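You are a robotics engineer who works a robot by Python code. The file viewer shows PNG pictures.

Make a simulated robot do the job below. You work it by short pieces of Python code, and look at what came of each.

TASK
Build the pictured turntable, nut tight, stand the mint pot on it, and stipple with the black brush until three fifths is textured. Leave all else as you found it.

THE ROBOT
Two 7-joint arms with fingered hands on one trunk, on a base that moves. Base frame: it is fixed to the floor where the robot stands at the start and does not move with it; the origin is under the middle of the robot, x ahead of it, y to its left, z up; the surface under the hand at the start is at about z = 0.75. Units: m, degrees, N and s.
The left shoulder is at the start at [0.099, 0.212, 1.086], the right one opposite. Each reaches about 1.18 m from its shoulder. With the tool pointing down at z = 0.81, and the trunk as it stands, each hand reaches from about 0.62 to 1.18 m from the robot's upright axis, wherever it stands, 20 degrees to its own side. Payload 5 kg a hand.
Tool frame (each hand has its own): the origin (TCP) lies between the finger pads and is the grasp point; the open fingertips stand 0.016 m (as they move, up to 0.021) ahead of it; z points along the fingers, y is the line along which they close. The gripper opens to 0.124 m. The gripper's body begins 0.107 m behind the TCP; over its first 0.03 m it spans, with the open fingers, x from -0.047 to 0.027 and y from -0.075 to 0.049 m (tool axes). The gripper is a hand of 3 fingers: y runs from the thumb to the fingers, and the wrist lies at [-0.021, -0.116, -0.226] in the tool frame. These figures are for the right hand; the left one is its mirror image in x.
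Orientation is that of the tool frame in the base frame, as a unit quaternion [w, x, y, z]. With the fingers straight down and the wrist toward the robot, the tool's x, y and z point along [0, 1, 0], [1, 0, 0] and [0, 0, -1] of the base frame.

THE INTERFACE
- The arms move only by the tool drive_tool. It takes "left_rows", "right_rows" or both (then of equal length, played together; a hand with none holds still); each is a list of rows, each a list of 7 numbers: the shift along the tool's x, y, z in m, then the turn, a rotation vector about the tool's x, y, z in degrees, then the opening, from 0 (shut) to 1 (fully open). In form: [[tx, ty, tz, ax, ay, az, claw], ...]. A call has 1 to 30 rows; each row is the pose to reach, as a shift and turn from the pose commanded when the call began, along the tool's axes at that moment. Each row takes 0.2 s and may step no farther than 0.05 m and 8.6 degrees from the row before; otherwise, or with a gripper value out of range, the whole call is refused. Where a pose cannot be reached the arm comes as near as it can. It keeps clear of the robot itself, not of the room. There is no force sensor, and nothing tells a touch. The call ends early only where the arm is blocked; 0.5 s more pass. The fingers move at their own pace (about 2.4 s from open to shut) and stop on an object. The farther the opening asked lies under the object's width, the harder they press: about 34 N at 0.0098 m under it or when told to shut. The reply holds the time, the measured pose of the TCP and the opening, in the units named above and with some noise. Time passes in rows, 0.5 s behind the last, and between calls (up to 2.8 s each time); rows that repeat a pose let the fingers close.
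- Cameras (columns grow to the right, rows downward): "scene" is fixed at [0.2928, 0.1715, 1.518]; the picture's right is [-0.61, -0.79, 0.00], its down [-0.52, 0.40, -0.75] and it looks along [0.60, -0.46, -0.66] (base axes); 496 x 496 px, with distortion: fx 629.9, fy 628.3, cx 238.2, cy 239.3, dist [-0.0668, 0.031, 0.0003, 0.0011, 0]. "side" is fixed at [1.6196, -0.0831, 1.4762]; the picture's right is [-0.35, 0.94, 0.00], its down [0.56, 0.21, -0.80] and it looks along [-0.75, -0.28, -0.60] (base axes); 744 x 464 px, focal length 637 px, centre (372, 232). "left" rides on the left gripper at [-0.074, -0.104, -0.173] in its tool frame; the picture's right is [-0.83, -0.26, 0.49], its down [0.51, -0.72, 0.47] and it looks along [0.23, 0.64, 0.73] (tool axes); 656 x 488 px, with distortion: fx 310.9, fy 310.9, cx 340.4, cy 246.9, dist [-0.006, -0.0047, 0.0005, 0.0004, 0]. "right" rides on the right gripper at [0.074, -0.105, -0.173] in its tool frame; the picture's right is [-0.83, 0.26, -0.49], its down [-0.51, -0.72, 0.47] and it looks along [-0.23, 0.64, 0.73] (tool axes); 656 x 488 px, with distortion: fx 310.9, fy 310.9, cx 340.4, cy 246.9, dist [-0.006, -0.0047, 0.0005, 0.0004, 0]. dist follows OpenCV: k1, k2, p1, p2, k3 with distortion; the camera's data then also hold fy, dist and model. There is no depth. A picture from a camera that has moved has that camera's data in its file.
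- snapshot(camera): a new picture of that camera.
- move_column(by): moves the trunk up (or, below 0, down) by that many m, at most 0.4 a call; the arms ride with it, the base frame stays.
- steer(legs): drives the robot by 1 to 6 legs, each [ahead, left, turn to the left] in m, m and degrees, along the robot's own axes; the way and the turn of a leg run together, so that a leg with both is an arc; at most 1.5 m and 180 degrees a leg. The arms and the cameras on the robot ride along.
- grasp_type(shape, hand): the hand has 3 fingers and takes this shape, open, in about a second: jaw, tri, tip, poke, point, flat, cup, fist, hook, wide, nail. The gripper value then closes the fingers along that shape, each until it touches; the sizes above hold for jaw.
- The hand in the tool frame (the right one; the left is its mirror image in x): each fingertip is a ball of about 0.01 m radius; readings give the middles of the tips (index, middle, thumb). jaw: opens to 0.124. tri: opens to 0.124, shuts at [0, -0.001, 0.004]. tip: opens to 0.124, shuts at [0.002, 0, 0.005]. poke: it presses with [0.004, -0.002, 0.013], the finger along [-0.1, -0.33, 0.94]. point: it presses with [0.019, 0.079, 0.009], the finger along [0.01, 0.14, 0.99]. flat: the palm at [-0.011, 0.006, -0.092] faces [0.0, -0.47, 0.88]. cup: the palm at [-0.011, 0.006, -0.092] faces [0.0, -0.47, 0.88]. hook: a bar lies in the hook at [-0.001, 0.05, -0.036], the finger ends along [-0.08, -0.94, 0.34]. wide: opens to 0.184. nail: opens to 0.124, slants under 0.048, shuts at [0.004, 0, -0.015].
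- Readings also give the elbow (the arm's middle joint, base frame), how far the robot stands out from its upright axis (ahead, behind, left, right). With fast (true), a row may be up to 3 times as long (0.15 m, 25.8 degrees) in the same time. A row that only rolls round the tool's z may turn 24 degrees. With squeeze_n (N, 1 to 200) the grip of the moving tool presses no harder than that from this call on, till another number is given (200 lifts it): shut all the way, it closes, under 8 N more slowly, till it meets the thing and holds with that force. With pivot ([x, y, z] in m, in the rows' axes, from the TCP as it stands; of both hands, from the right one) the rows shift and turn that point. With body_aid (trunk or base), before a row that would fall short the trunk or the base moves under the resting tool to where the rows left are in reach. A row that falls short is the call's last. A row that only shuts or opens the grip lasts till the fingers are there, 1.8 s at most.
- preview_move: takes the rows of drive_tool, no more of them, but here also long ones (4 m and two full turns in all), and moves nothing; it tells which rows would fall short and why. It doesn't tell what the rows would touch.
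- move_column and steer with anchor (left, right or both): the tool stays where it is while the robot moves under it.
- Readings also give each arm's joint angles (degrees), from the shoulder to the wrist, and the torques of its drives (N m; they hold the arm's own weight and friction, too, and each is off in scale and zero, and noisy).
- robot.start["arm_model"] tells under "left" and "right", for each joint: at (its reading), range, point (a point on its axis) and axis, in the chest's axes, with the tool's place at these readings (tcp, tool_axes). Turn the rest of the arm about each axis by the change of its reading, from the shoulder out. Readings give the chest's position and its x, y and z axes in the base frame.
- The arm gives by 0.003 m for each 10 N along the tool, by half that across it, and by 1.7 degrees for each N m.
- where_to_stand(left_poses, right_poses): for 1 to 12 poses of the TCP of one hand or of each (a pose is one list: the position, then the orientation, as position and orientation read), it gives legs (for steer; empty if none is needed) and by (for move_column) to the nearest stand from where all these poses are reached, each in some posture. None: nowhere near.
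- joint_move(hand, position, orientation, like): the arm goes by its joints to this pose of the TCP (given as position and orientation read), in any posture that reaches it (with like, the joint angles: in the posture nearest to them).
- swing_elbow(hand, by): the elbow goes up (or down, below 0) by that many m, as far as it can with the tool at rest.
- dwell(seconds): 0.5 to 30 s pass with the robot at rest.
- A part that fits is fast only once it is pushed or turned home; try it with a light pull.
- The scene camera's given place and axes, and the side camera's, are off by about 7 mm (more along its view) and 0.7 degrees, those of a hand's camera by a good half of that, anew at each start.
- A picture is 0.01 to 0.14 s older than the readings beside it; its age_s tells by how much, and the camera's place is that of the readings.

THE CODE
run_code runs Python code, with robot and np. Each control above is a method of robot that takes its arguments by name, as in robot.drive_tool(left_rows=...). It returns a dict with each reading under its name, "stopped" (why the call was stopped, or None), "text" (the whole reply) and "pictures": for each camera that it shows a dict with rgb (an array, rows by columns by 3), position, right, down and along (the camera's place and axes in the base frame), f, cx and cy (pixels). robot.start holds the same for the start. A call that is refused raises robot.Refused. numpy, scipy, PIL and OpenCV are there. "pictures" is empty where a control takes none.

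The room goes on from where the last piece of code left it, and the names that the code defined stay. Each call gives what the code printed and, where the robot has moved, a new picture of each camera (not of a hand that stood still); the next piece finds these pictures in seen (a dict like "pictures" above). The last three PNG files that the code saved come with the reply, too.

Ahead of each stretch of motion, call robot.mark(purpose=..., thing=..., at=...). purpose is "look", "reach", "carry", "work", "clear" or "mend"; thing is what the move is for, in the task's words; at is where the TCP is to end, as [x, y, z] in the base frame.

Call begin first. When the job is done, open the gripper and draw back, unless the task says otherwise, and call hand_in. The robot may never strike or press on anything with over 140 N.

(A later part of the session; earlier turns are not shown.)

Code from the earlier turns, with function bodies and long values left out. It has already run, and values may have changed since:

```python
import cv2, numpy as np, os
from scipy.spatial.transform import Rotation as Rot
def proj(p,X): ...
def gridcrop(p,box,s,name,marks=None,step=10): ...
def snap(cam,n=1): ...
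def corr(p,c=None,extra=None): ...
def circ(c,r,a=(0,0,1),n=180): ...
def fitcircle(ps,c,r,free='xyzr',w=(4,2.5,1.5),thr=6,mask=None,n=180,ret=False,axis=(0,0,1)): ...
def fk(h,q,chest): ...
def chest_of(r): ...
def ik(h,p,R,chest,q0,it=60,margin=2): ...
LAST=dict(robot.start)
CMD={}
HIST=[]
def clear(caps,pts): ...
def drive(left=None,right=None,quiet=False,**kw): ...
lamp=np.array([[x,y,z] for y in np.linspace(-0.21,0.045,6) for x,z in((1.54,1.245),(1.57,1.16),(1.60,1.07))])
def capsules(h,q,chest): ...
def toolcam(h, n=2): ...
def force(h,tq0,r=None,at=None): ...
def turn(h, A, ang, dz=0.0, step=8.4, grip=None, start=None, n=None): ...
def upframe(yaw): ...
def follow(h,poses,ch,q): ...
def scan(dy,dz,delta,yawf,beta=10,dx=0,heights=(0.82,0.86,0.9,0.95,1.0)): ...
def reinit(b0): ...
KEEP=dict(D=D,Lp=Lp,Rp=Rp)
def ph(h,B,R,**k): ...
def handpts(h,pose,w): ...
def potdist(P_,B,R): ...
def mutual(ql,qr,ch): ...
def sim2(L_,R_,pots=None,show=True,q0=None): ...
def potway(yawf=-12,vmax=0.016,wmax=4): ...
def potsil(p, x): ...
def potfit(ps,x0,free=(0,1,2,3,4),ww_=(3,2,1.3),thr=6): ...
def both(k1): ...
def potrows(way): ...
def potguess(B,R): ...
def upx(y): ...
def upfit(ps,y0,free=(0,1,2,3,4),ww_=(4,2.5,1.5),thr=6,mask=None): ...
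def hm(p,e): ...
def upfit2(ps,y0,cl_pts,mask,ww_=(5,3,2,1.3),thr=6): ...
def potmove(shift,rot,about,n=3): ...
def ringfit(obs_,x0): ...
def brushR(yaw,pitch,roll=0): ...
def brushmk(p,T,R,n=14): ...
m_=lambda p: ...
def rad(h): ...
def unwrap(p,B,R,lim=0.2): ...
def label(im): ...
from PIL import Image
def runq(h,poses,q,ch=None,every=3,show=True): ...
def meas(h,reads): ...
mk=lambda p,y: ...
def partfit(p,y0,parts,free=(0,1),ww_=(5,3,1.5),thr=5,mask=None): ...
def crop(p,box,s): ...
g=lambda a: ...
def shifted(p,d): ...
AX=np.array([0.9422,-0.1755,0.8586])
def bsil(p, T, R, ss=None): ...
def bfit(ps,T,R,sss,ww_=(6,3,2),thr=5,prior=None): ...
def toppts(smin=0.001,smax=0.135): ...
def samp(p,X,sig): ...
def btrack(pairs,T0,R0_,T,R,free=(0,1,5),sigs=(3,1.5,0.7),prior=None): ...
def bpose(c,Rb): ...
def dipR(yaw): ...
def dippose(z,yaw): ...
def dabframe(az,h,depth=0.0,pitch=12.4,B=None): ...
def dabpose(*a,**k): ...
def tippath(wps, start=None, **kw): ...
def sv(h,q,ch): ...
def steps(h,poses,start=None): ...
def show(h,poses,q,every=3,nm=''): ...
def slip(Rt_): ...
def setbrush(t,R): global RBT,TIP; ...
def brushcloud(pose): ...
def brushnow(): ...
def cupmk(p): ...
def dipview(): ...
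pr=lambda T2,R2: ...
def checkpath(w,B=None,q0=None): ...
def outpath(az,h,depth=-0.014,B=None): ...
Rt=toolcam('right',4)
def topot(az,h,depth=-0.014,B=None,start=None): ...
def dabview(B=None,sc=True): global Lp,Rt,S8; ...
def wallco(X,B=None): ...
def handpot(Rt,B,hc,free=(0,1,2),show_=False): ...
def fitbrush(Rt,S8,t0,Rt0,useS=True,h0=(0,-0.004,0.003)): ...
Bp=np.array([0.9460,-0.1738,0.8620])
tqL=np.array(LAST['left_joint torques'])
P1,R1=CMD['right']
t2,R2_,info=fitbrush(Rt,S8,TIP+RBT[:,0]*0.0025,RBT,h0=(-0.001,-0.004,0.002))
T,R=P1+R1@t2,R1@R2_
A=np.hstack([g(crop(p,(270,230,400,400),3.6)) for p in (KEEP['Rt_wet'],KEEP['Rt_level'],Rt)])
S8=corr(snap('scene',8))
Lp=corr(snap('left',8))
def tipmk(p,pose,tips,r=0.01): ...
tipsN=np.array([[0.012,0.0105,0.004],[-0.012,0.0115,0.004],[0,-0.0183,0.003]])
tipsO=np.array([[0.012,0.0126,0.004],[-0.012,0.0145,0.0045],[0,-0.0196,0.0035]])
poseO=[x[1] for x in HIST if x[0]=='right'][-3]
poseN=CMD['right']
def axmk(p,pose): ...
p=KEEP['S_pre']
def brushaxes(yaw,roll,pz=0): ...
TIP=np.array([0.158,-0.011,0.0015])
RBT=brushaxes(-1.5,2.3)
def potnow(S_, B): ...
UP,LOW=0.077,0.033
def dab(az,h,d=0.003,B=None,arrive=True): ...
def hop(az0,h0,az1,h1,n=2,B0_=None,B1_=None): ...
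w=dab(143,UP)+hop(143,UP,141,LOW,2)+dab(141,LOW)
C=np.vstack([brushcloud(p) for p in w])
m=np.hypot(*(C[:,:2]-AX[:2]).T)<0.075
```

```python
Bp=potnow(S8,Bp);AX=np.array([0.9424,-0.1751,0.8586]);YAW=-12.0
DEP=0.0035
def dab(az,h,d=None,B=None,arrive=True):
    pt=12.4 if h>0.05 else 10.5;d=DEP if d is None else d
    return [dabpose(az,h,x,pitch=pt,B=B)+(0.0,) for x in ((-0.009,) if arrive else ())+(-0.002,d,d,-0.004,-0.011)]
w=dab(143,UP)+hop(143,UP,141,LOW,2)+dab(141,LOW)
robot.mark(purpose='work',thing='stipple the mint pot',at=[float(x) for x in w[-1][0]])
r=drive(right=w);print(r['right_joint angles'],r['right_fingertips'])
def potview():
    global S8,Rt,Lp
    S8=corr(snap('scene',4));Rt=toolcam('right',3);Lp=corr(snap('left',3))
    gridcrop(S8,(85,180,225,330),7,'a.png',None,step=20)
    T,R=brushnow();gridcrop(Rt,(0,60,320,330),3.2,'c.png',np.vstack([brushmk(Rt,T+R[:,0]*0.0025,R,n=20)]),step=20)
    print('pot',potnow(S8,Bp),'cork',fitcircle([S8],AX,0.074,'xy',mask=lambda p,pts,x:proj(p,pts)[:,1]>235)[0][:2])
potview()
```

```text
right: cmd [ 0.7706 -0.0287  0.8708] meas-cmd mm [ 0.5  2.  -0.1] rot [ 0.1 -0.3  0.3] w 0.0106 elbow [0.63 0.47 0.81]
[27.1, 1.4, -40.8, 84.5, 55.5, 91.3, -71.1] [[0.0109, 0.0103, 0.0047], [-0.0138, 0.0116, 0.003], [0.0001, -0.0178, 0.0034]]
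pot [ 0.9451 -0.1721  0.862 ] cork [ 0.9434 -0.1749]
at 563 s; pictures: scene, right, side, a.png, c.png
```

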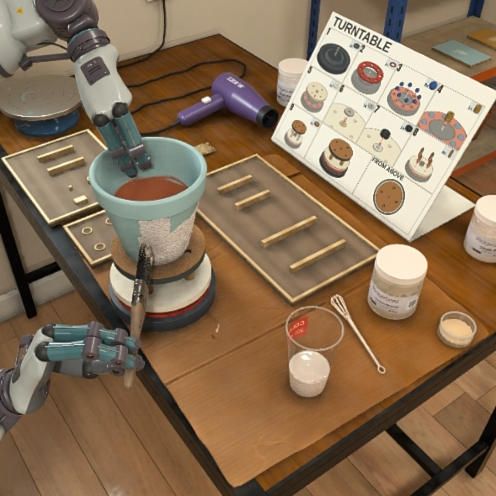

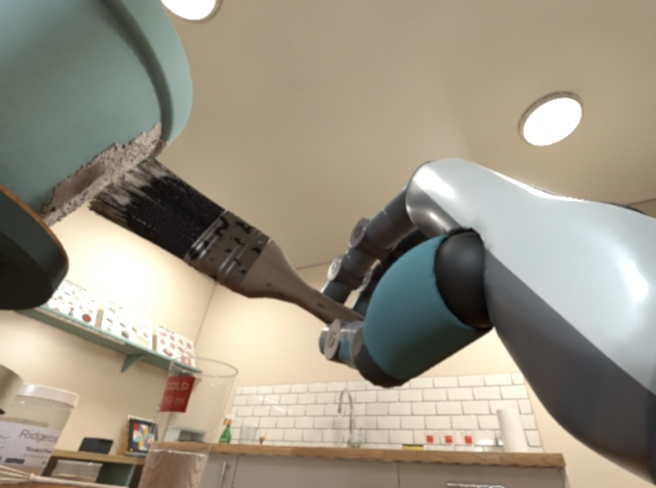

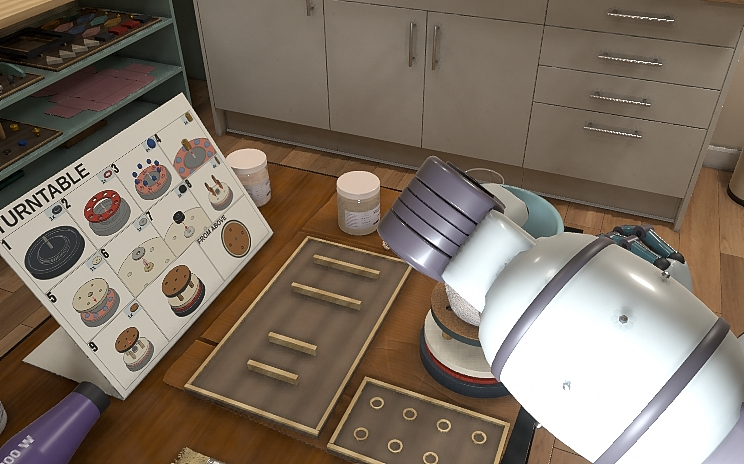

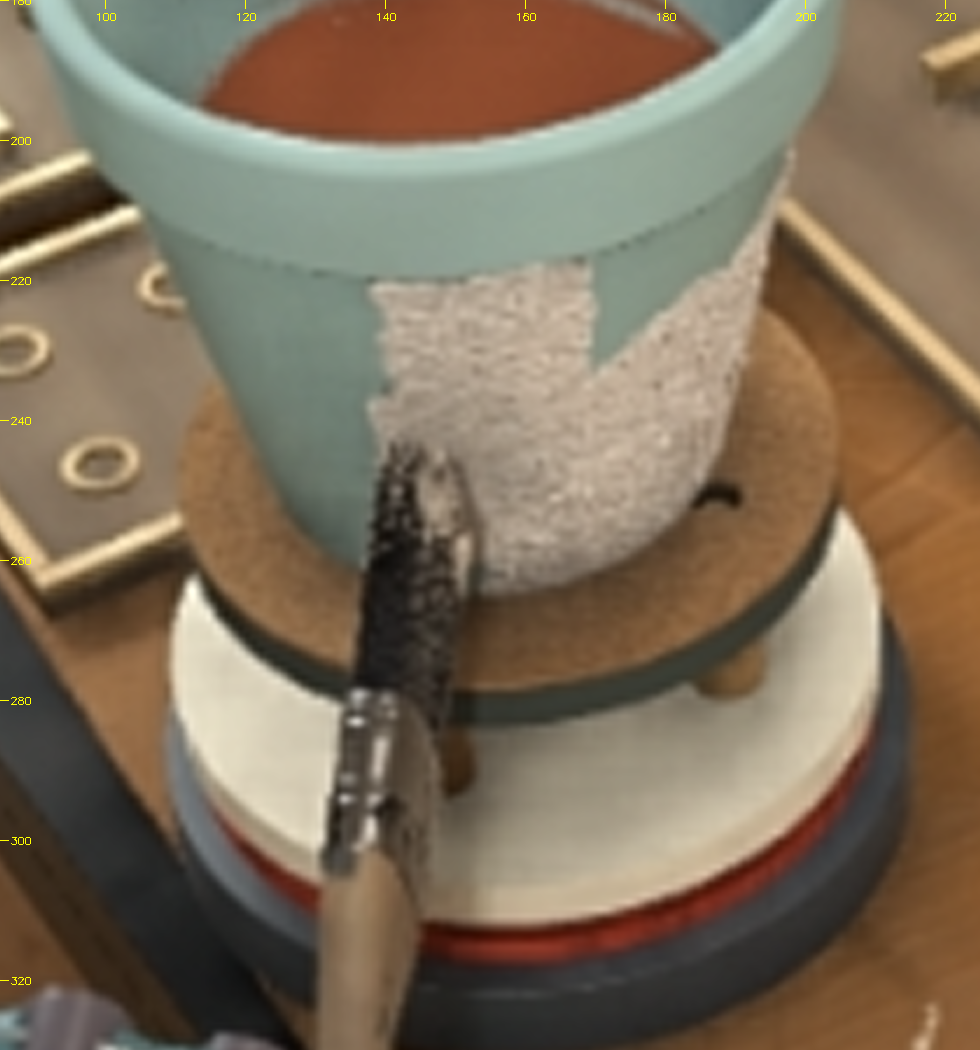

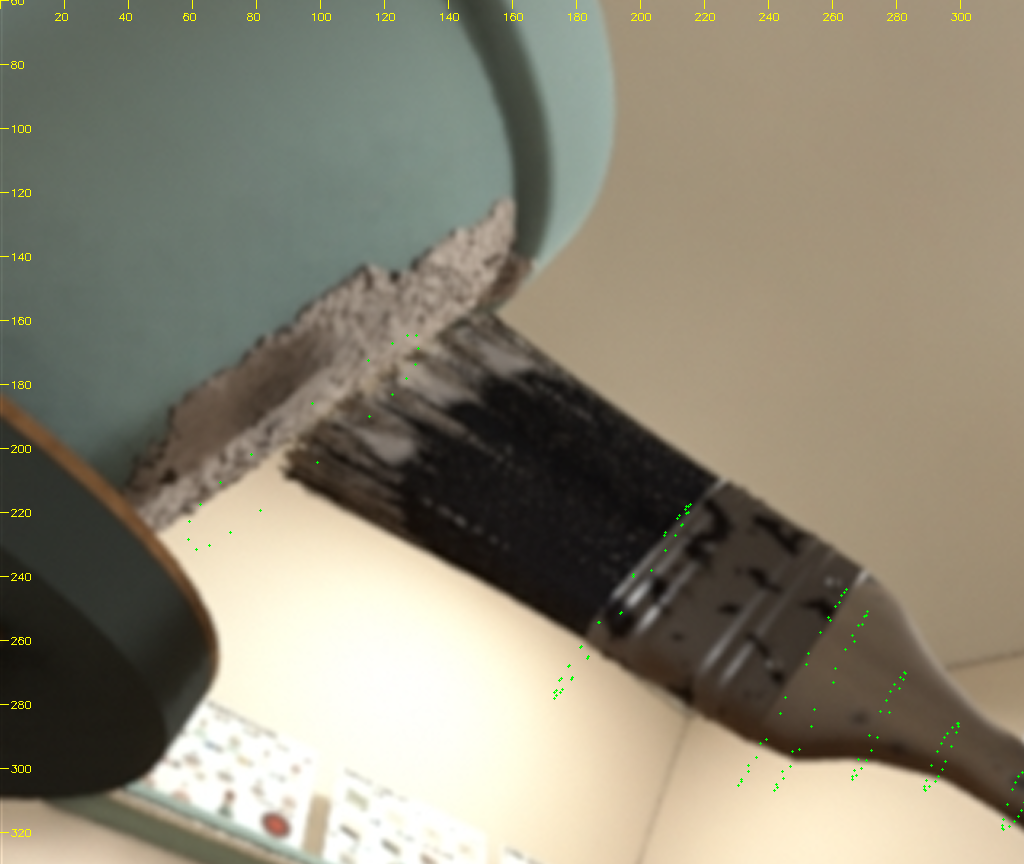

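```python
def fitbrush(Rt,S8,t0,Rt0,useS=True,h0=(0,-0.004,0.001),roll=0.04):
    P1,R1=CMD['right'];T=P1+R1@t0;R=R1@Rt0
    pr=lambda T2,R2:np.r_[np.repeat((R1.T@(T2-R2[:,0]*0.1615-P1)-np.array(h0))*[2000,100,500],[60,10,20]),np.full(60,((R1.T@R2)[2,1]-roll)*50)]
    ps=[Rt]+([S8] if useS else []);ss=[np.linspace(0.02,0.14,50),np.r_[np.linspace(0.035,0.135,30),np.linspace(0.183,0.196,5)]]
    T,R,info=bfit(ps,T,R,ss,ww_=(6,3,2),prior=pr)
    return R1.T@(T-P1),R1.T@R,info
def guess(yaw,pz=0,h0=np.array([0,-0.004,0.001])): R=brushaxes(yaw,2.3,pz);return h0+R[:,0]*0.1615,R
P1,R1=CMD['right']
t2,R2_,info=fitbrush(Rt,S8,*guess(3),h0=(-0.001,-0.004,0.001));print(t2,R2_.round(3),info,'handle',t2-R2_[:,0]*0.1615)
T,R=P1+R1@t2,R1@R2_
print(wallco(T-R[:,0]*0.0025+np.outer([-0.025,0,0.025],R[:,1])).round(1))
gridcrop(S8,(100,210,200,400),6,'a.png',brushmk(S8,T,R,n=20),step=20)
gridcrop(Rt,(0,60,400,380),3.,'c.png',np.vstack([brushmk(Rt,T,R,n=20),tipmk(Rt,CMD['right'],np.array(LAST['right_fingertips']))]),step=20)
def unw(p,B,yaw,a0=90,a1=200,s=3,lim=0.2):
    im,ok,cs=unwrap(p,B,upframe(yaw),lim);im=np.hstack([label(im)]*2);i0=int((a0+180)*2);i1=int((a1+180)*2);im=im[:,i0:i1].copy()
    for h in range(0,145,20): i=int((0.145-h/1000)/0.0006);cv2.line(im,(0,i),(6,i),(255,255,0));cv2.putText(im,str(h),(8,i),0,0.35,(255,255,0))
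    return cv2.resize(im,None,fx=s,fy=s,interpolation=cv2.INTER_CUBIC)
Image.fromarray(np.hstack([unw(S8,Bp,YAW),unw(Rt,Bp+(0.001,-0.003,-0.002),YAW,lim=0.02)])).save('b.png')
```

```text
[0.1599 0.0062 0.0006] [[ 0.996 -0.086  0.003]
 [ 0.086  0.995 -0.04 ]
 [ 0.001  0.04   0.999]] (282, np.float64(0.16)) handle [-0.001  -0.0076  0.0005]
[[139.6  25.6   9.5]
 [139.7  50.   11.5]
 [139.9  74.3  13.4]]
at 563 s; pictures: a.png, c.png, b.png
```

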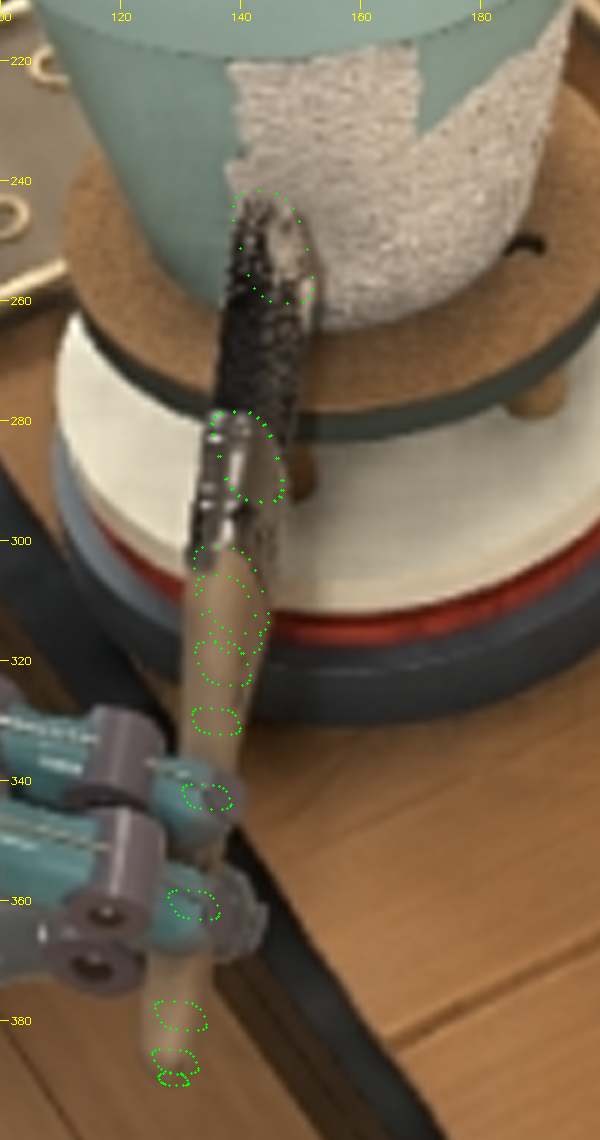

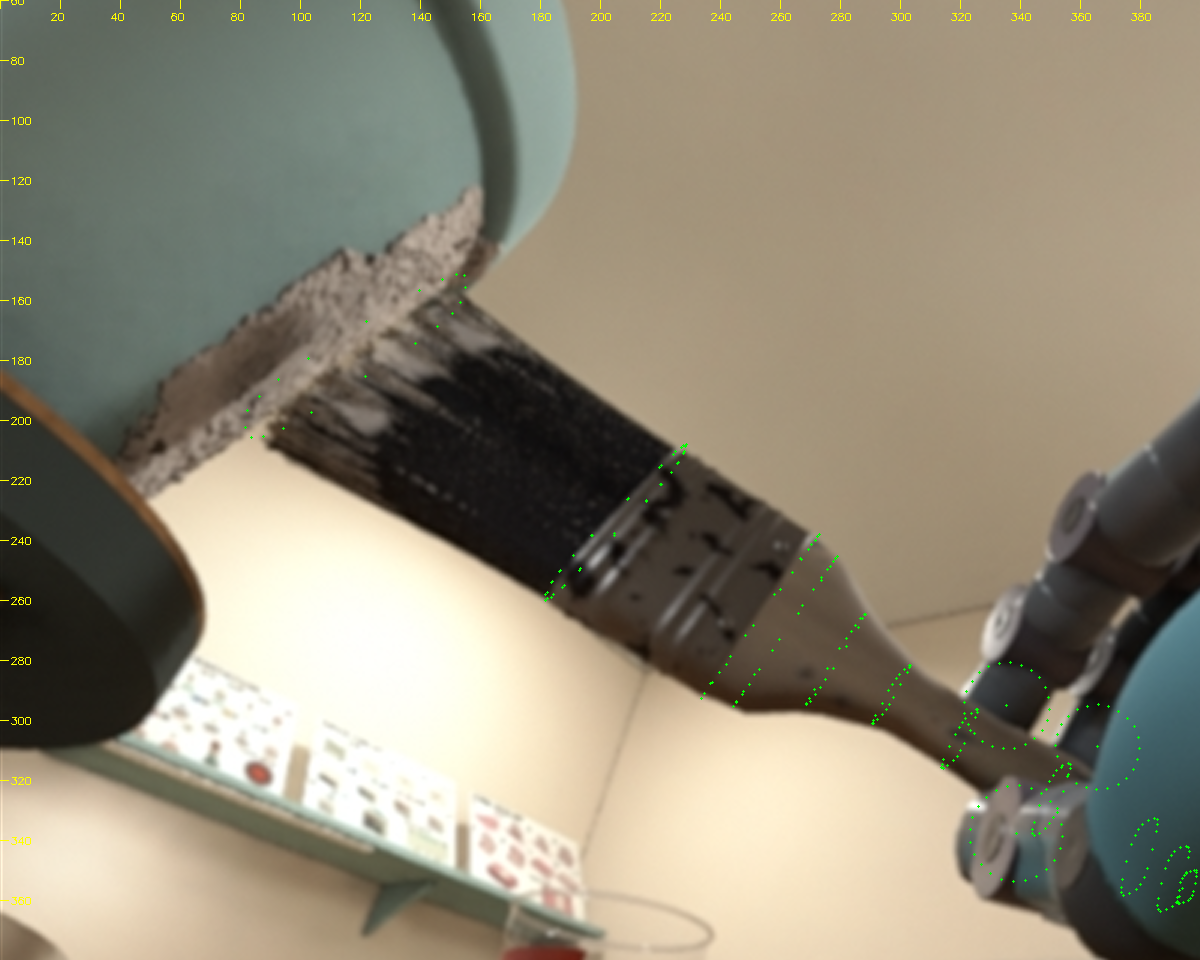

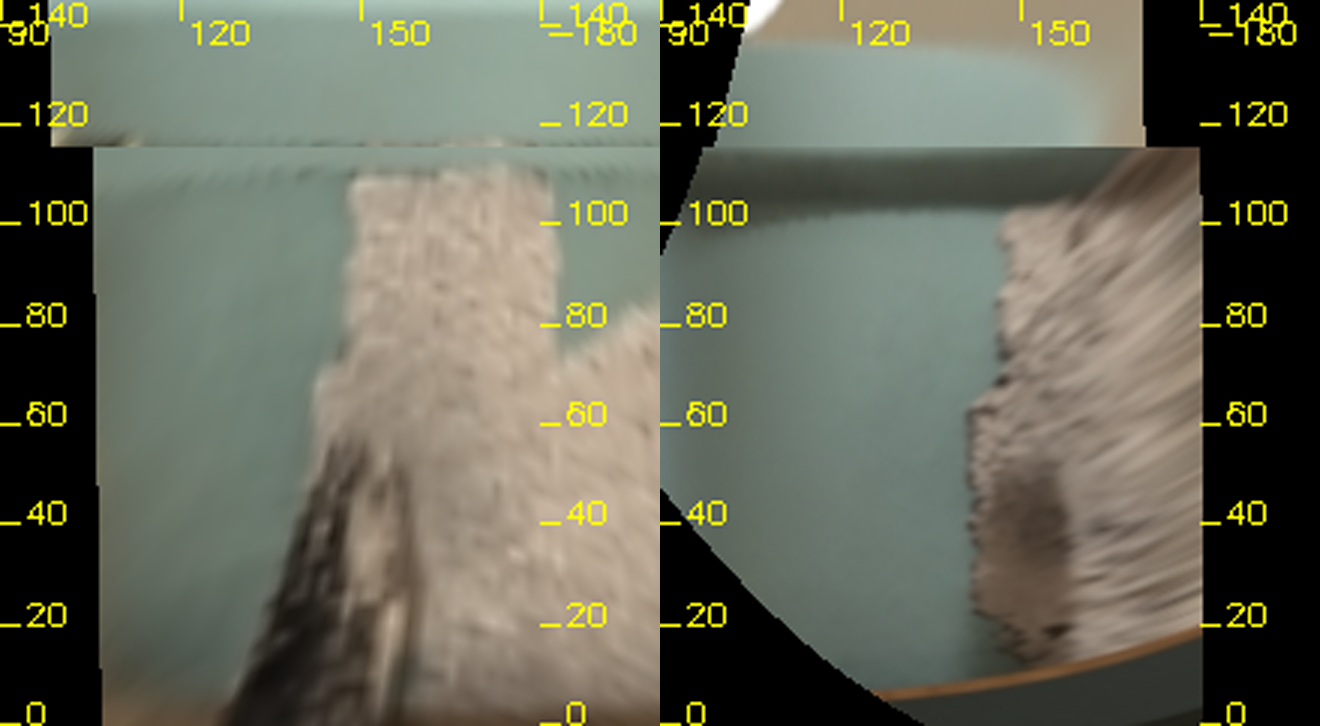

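```python
TIP=t2-R2_[:,0]*0.0025;RBT=R2_
ql=np.array(LAST['left_joint angles']);qr=np.array(LAST['right_joint angles']);ch=chest_of(LAST)
print(ql,LAST['left_elbow'])
q=ql.copy()
for a in range(0,101,5):
    p=turn('left',AX,a,n=1)[-1] if a else CMD['left'];q,e=ik('left',p[0],p[1],ch,q);pts=fk('left',q,ch)[2]
    if a%10==0: print(a-12,q.round(),'%.4f'%e,'el',pts[3].round(2),'wr',pts[5].round(2),'sv %.3f'%sv('left',q,ch),'mut %.3f'%mutual(q,qr,ch),'lamp %.2f'%clear(capsules('left',q,ch),lamp))
```

```text
[ 76.1  40.8 -43.3  80.3 -73.4  78.7  94.2] [1.3396, 0.2159, 1.0771]
-12 [ 76.  41. -43.  80. -73.  79.  94.] 0.0000 el [1.34 0.22 1.08] wr [ 1.19 -0.19  1.16] sv 0.142 mut 0.234 lamp 0.18
-2 [ 72.  45. -42.  89. -77.  69. 105.] 0.0000 el [1.36 0.25 1.07] wr [ 1.19 -0.15  1.16] sv 0.143 mut 0.228 lamp 0.17
8 [ 70.  49. -43.  97. -83.  61. 117.] 0.0000 el [1.39 0.27 1.07] wr [ 1.18 -0.11  1.16] sv 0.133 mut 0.223 lamp 0.17
18 [ 68.  52. -44. 104. -93.  53. 132.] 0.0000 el [1.4  0.29 1.08] wr [ 1.16 -0.07  1.16] sv 0.116 mut 0.217 lamp 0.17
28 [  66.   54.  -45.  110. -107.   49.  151.] 0.0000 el [1.41 0.31 1.08] wr [ 1.14 -0.03  1.16] sv 0.107 mut 0.211 lamp 0.18
38 [  64.   53.  -44.  116. -123.   51.  170.] 0.0000 el [1.41 0.31 1.07] wr [1.11 0.   1.16] sv 0.112 mut 0.204 lamp 0.20
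48 [  49.   37.  -23.  120. -140.   70.  170.] 0.0000 el [1.32 0.33 0.94] wr [1.08 0.03 1.16] sv 0.147 mut 0.193 lamp 0.30
58 [  44.   23.  -16.  123. -155.   81.  170.] 0.0000 el [1.22 0.34 0.88] wr [1.04 0.05 1.16] sv 0.161 mut 0.176 lamp 0.39
68 [  43.   16.  -12.  124. -162.   85.  170.] 0.0273 el [1.17 0.34 0.86] wr [1.03 0.05 1.16] sv 0.166 mut 0.150 lamp 0.42
78 [  42.   13.   -9.  124. -162.   87.  170.] 0.0752 el [1.15 0.35 0.85] wr [1.04 0.05 1.17] sv 0.169 mut 0.140 lamp 0.42
88 [  42.   10.   -5.  124. -162.   88.  170.] 0.1235 el [1.13 0.35 0.85] wr [1.05 0.05 1.17] sv 0.171 mut 0.127 lamp 0.41
at 563 s; pictures: none, as the robot has not moved
```

```python
def turned(B,a): return AX*[1,1,0]+Rot.from_euler('z',a,degrees=True).apply(B-AX*[1,1,0])
dl=22;B1=turned(Bp,dl)
wl=turn('left',AX,dl,n=5)
wr=tippath([dabframe(150,LOW,-0.013,B=B1)],n=5)
robot.mark(purpose='work',thing='turn the mint pot on the turntable',at=[float(x) for x in wl[-1][0]])
KEEP['S_t0']=S8
r=drive(left=wl,right=wr);YAW+=dl;Bp=B1;print(Bp,r['left_joint angles'],force('left',tqL))
potview()
Image.fromarray(np.hstack([unw(KEEP['S_t0'],turned(Bp,-dl),YAW-dl,80,200),unw(S8,Bp,YAW,80,200)])).save('b.png')
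```

```text
left: cmd [ 1.0144 -0.1623  0.9723] meas-cmd mm [-2.3  0.2 -0.5] rot [ 0.1 -0.3  0. ] w 0.0012 elbow [1.39 0.28 1.07]
right: cmd [ 0.7482 -0.0578  0.8657] meas-cmd mm [ 0.2  0.6 -0.8] rot [-0.2 -0.2  0.2] w 0.0101 elbow [0.58 0.47 0.81]
[ 0.9433 -0.1713  0.862 ] [69.2, 49.3, -42.8, 97.9, -85.2, 59.1, 119.8] [ 2.4364 -0.9944  0.2359]
pot [ 0.9443 -0.1698  0.862 ] cork [ 0.9436 -0.1731]
at 565 s; pictures: scene, right, left, side, a.png, c.png, b.png
```

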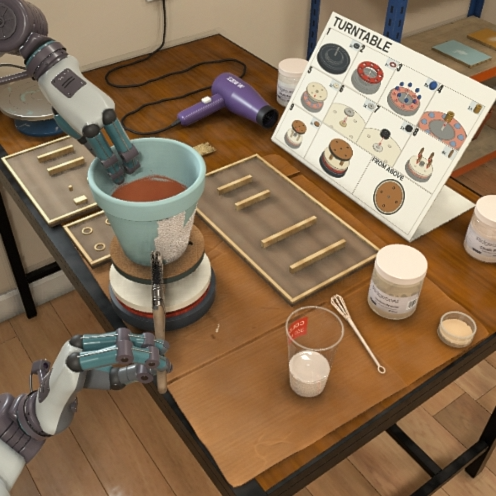

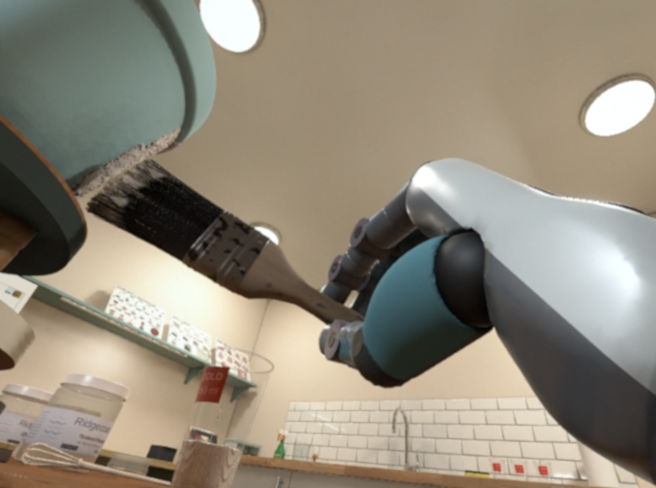

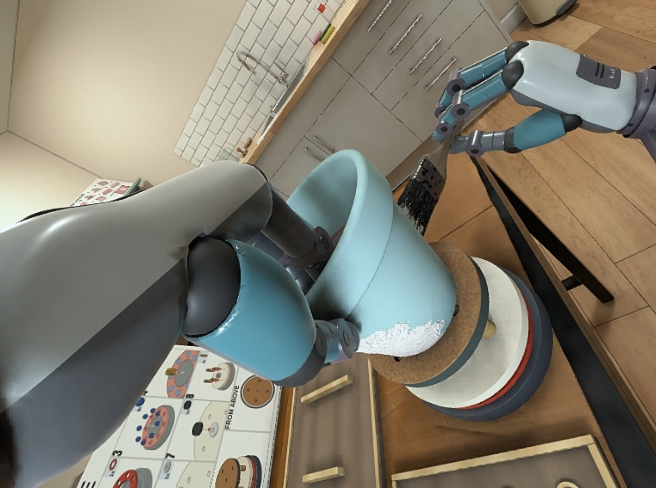

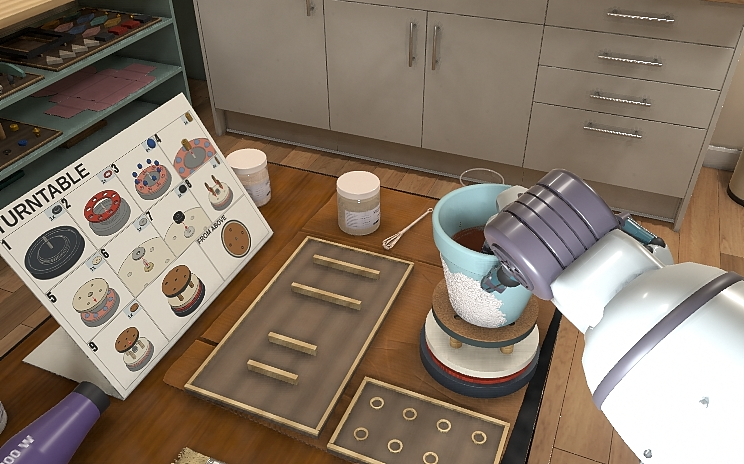

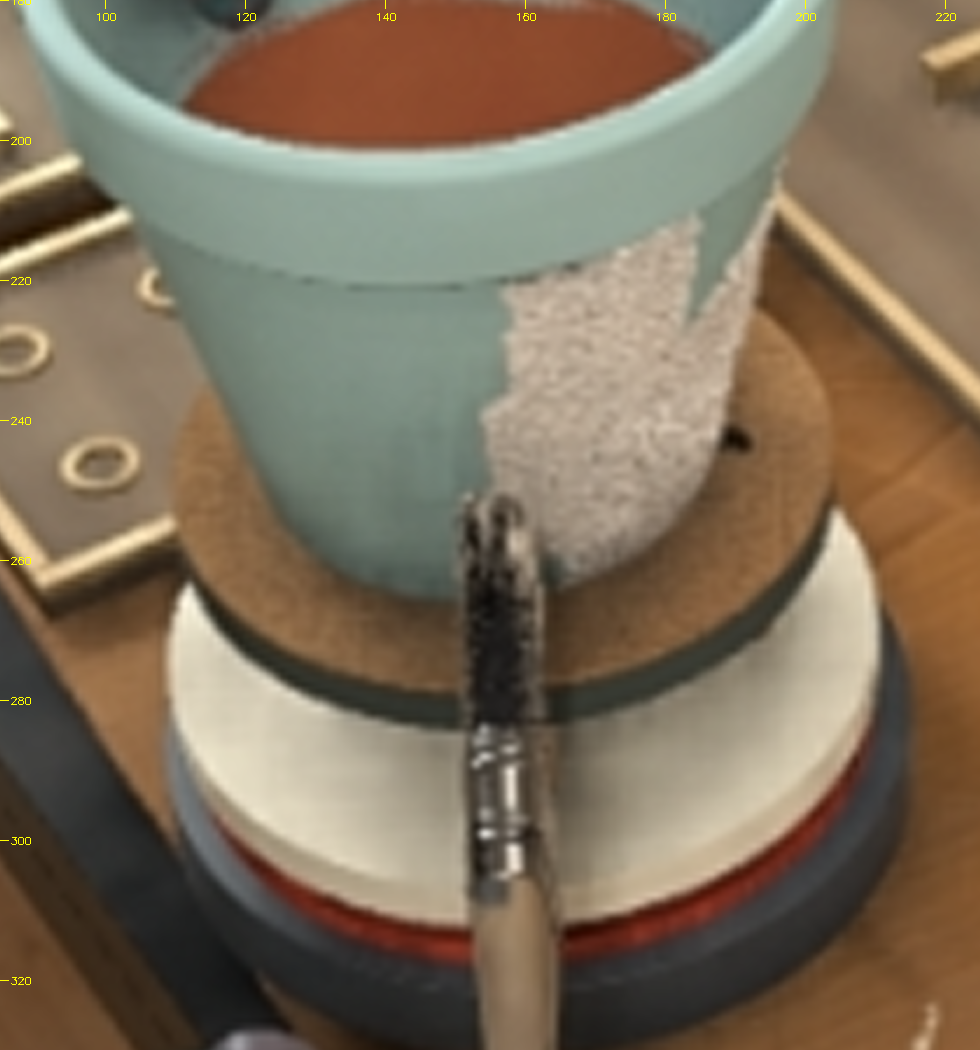

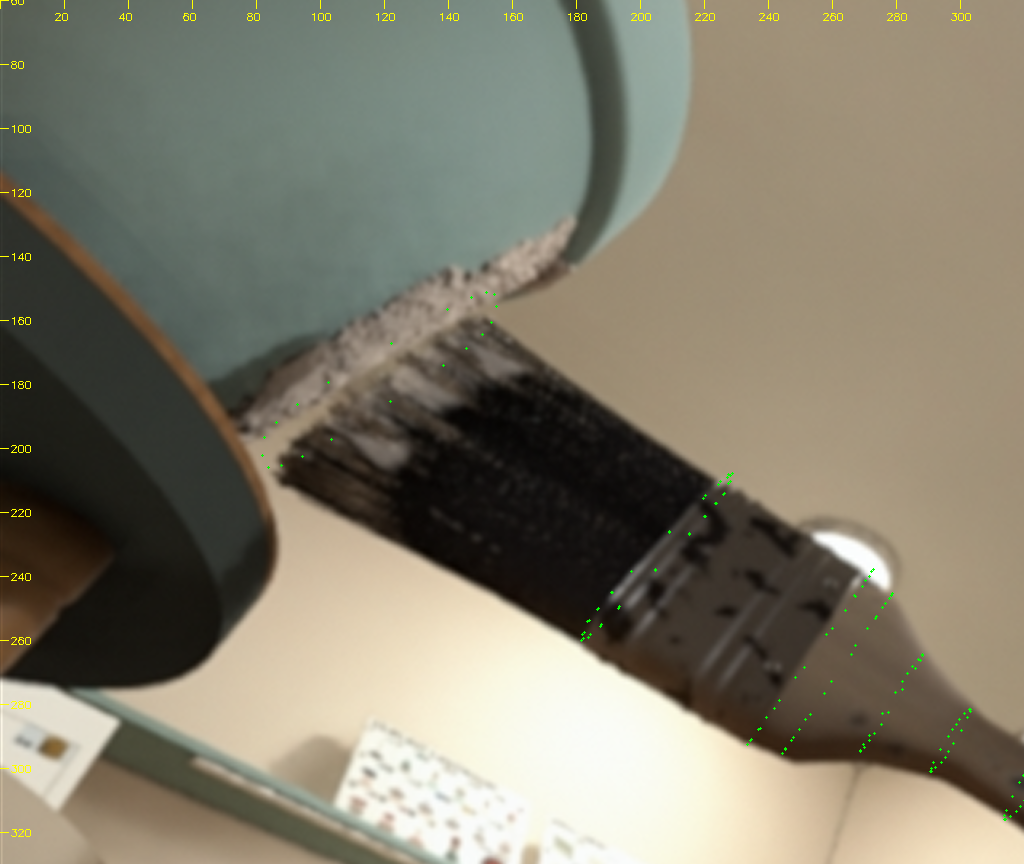

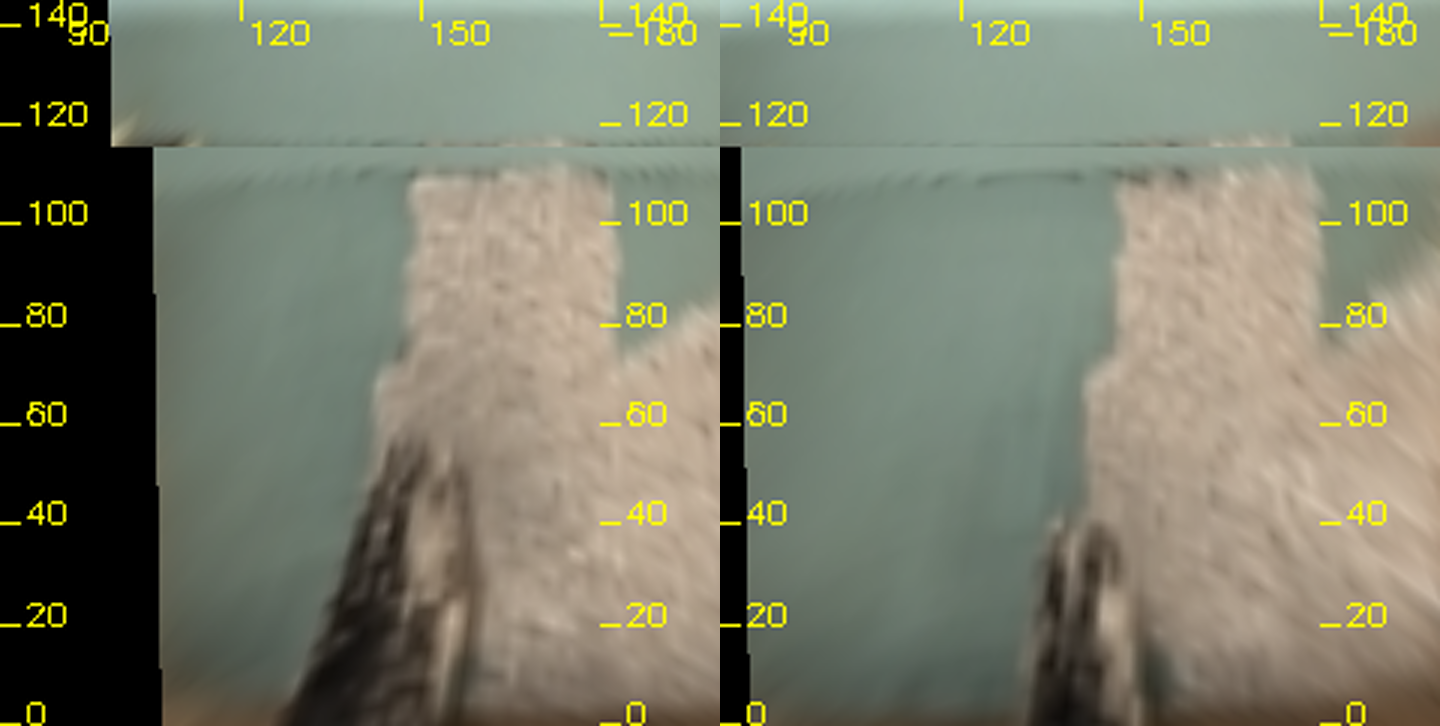

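```python
D8=corr(snap('side',6))
y,info=upfit([S8,D8],np.r_[Bp,0,0]);print(y,np.degrees(y[3:]),info)
print('cork',fitcircle([S8,D8],AX,0.074,'xyzab'))
print('white',fitcircle([S8,D8],(0.9424,-0.175,0.805),0.0822,'xy'))
print('base',fitcircle([S8,D8],(0.9424,-0.175,0.7763),0.0879,'xy'))
gridcrop(D8,(410,175,560,400),5,'a.png',np.vstack([proj(D8,c_) for c_ in potsil(D8,upx(y))]),step=20)
gridcrop(Lp,(340,140,570,430),4,'b.png',None,step=20)
```

```text
[ 0.9462 -0.1716  0.8606  0.0152  0.0007] [0.8683 0.0389] (268, 0.41)
cork (array([ 0.9469, -0.175 ,  0.8563,  0.074 , -0.0132, -0.0203]), (266, 0.19))
white (array([ 0.9438, -0.174 ,  0.805 ,  0.0822]), (247, 0.24))
base (array([ 0.9425, -0.1756,  0.7763,  0.0879]), (246, 0.25))
at 565 s; pictures: a.png, b.png
```

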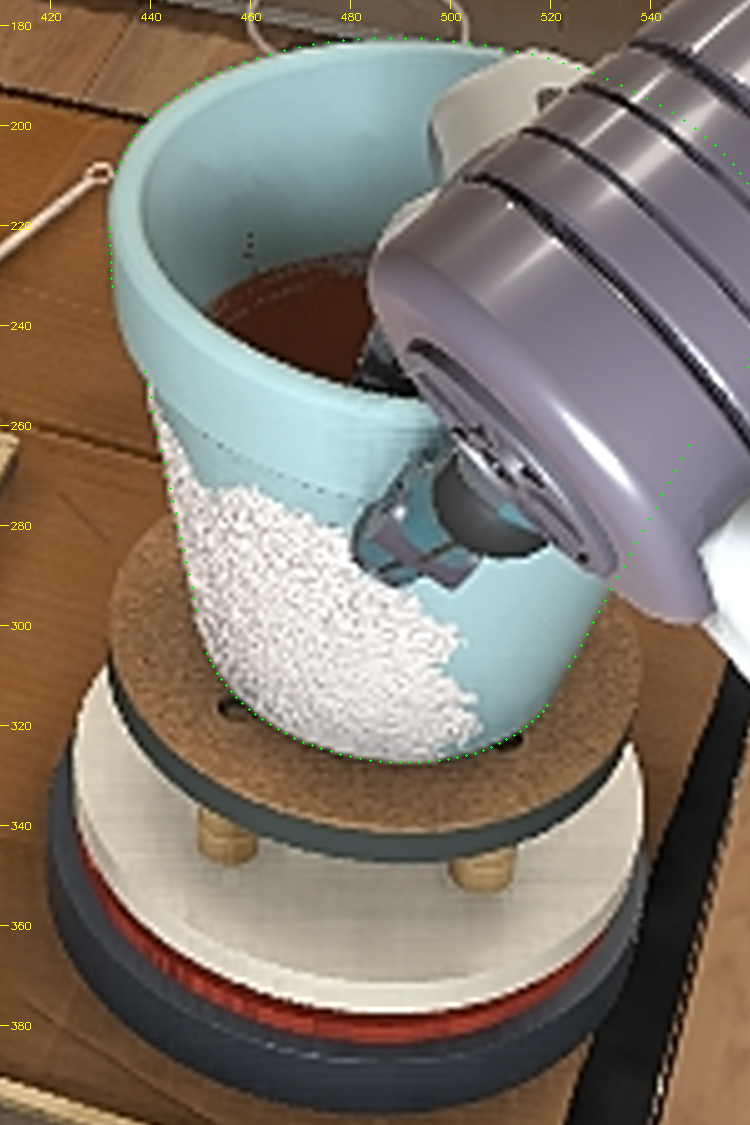

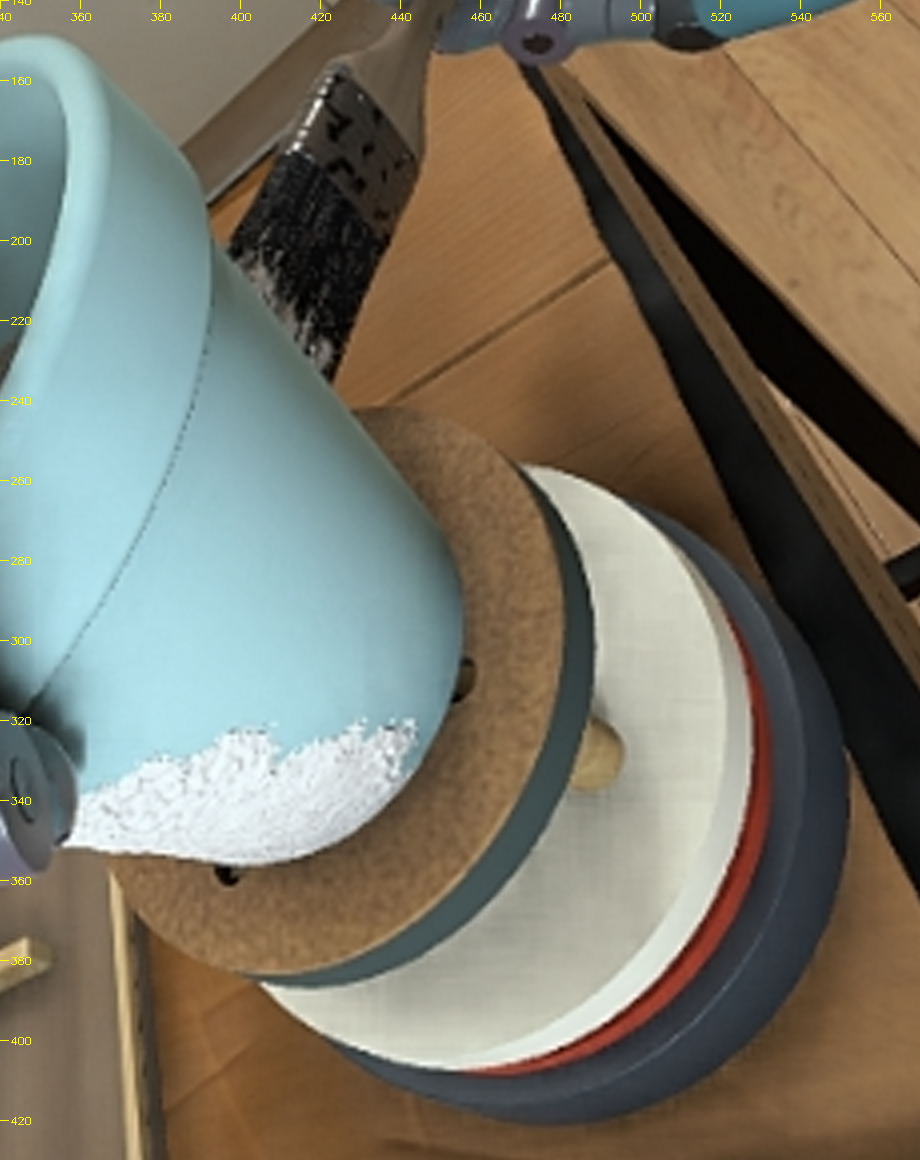

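```python
YAW=8.3;Bp=potnow(S8,Bp)
def remeasure(quiet=False):
    global S8,Rt,TIP,RBT,Bp
    S8=corr(snap('scene',3));Rt=toolcam('right',2)
    best=None;y0=np.degrees(np.arcsin(RBT[1,0]))
    for dy in (0,-2.5,2.5):
        t0,R0_=guess(y0+dy);t0=t0+(0,-0.002,0)
        t,R,info=fitbrush(Rt,S8,t0,R0_,h0=(-0.001,-0.005,0.001))
        sc=info[1]
        if best is None or sc<best[0]-0.02: best=(sc,t,R,info)
    _,t,R,info=best;old=TIP;TIP=t-R[:,0]*0.0025;RBT=R;Bp=potnow(S8,Bp)
    if not quiet: print('tip',(TIP*1000).round(1),'yaw %.1f'%np.degrees(np.arcsin(R[1,0])),'moved',((TIP-old)*1000).round(1),info,'w',LAST['right_width'],'pot',Bp[:2].round(4))
    return np.linalg.norm(TIP-old)
remeasure()
def dab(az,h,d=None,B=None,arrive=True,dwell=1):
    pt=12.4 if h>0.05 else 11.8;d=DEP if d is None else d
    return [dabpose(az,h,x,pitch=pt,B=B)+(0.0,) for x in ((-0.009,) if arrive else ())+(-0.002,d)+(d,)*dwell+(-0.004,-0.011)]
def hop(az0,h0,az1,h1,n=2):
    return [dabpose(az0+(az1-az0)*t,h0+(h1-h0)*t,-0.014)+(0.0,) for t in np.arange(1,n)/n]
def corkgap(w):
    C=np.vstack([brushcloud(p) for p in w]);m=np.hypot(*(C[:,:2]-AX[:2]).T)<0.077;return (C[m,2].min()-0.8586).round(4)
DEP=0.003;LOW=0.032
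w=dab(146.5,LOW);print(corkgap(w))
robot.mark(purpose='work',thing='stipple the mint pot',at=[float(x) for x in w[-1][0]])
r=drive(right=w,squeeze_n=28);remeasure()
def marks(a0=None,a1=None):
    a0=int(85-YAW) if a0 is None else a0;a1=int(195-YAW) if a1 is None else a1
    Image.fromarray(np.hstack([unw(S8,Bp,YAW,a0,a1),unw(Rt,Bp+(0.001,-0.003,-0.005),YAW,a0,a1,lim=0.02)])).save('b.png')
    T,R=brushnow();gridcrop(Rt,(0,60,320,330),3.,'c.png',np.vstack([brushmk(Rt,T+R[:,0]*0.0025,R,n=20)]),step=20)
marks()
```

```text
tip [156.1  15.5   2. ] yaw 8.9 moved [-1.3  9.4  1.5] (254, np.float64(0.12)) w 0.0101 pot [ 0.9443 -0.1698]
0.0061
right: cmd [ 0.7583 -0.046   0.8683] meas-cmd mm [ 0.3  2.6 -2.1] rot [ 0.1 -0.4  0.3] w 0.0079 elbow [0.58 0.48 0.81]
tip [155.   20.7   6.2] yaw 10.9 moved [-1.1  5.3  4.2] (247, np.float64(0.05)) w 0.0079 pot [ 0.9441 -0.1697]
at 566 s; pictures: scene, right, side, b.png, c.png
```

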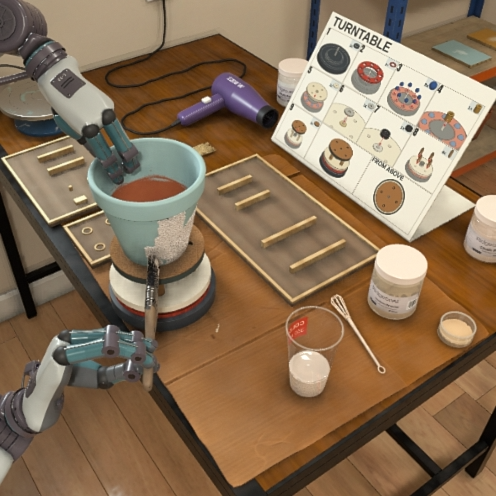

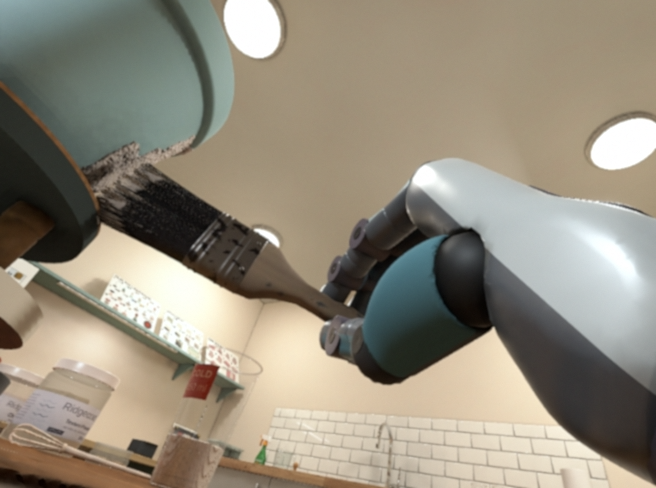

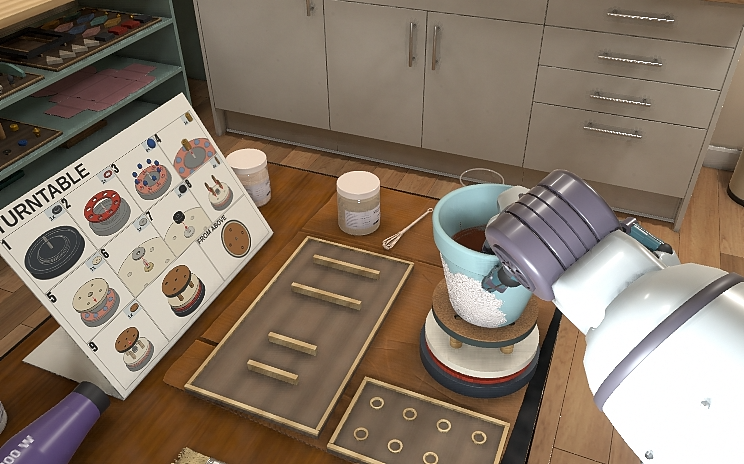

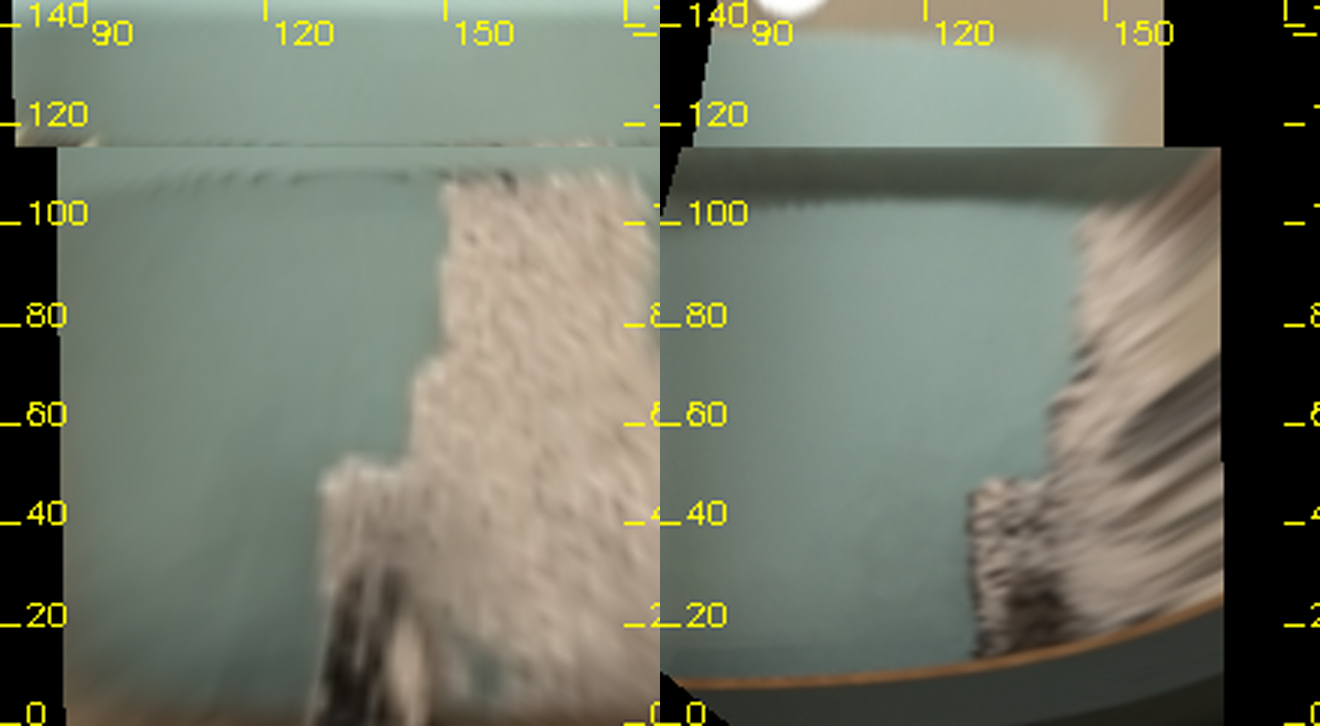

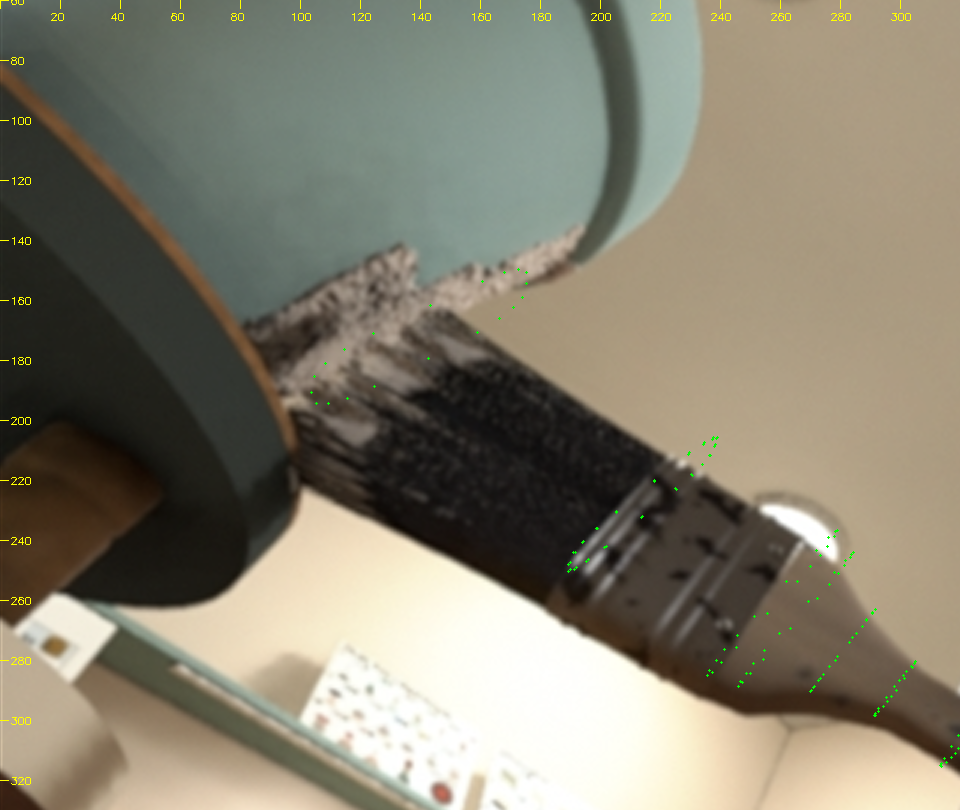

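```python
print(LAST['right_fingertips'],LAST['right_width'])
S8=corr(snap('scene',8));Lp=corr(snap('left',8));Rt=toolcam('right',6)
P1,R1=CMD['right']
t3,R3,info=fitbrush(Rt,S8,t2+(0,-0.002,0),R2_,h0=(-0.001,-0.006,0.001));print(t3,R3.round(3),info,'handle',t3-R3[:,0]*0.1615)
T,R=P1+R1@t3,R1@R3
print(wallco(T-R[:,0]*0.0025+np.outer([-0.025,0,0.025],R[:,1])).round(1))
tipsN=np.array(LAST['right_fingertips'])
gridcrop(S8,(110,240,190,400),7,'a.png',np.vstack([brushmk(S8,T,R,n=20),tipmk(S8,CMD['right'],tipsN)]),step=20)
gridcrop(Lp,(380,90,520,280),6,'b.png',None,step=20)
A=np.hstack([g(crop(p,(230,210,400,400),2.8)) for p in (KEEP['Rt_level'],KEEP['Rt_146'],Rt)]);Image.fromarray(A).save('c.png')
```

```text
[[0.012, 0.0108, 0.0046], [-0.0108, 0.0118, 0.0042], [0.001, -0.0138, 0.0032]] 0.0079
[0.1602 0.0038 0.003 ] [[ 0.998 -0.06  -0.014]
 [ 0.06   0.997 -0.041]
 [ 0.016  0.04   0.999]] (276, np.float64(0.07)) handle [-0.001  -0.0059  0.0003]
[[147.8  -3.8  13.9]
 [147.7  20.5  11.2]
 [147.7  44.7   8.6]]
at 566 s; pictures: a.png, b.png, c.png
```

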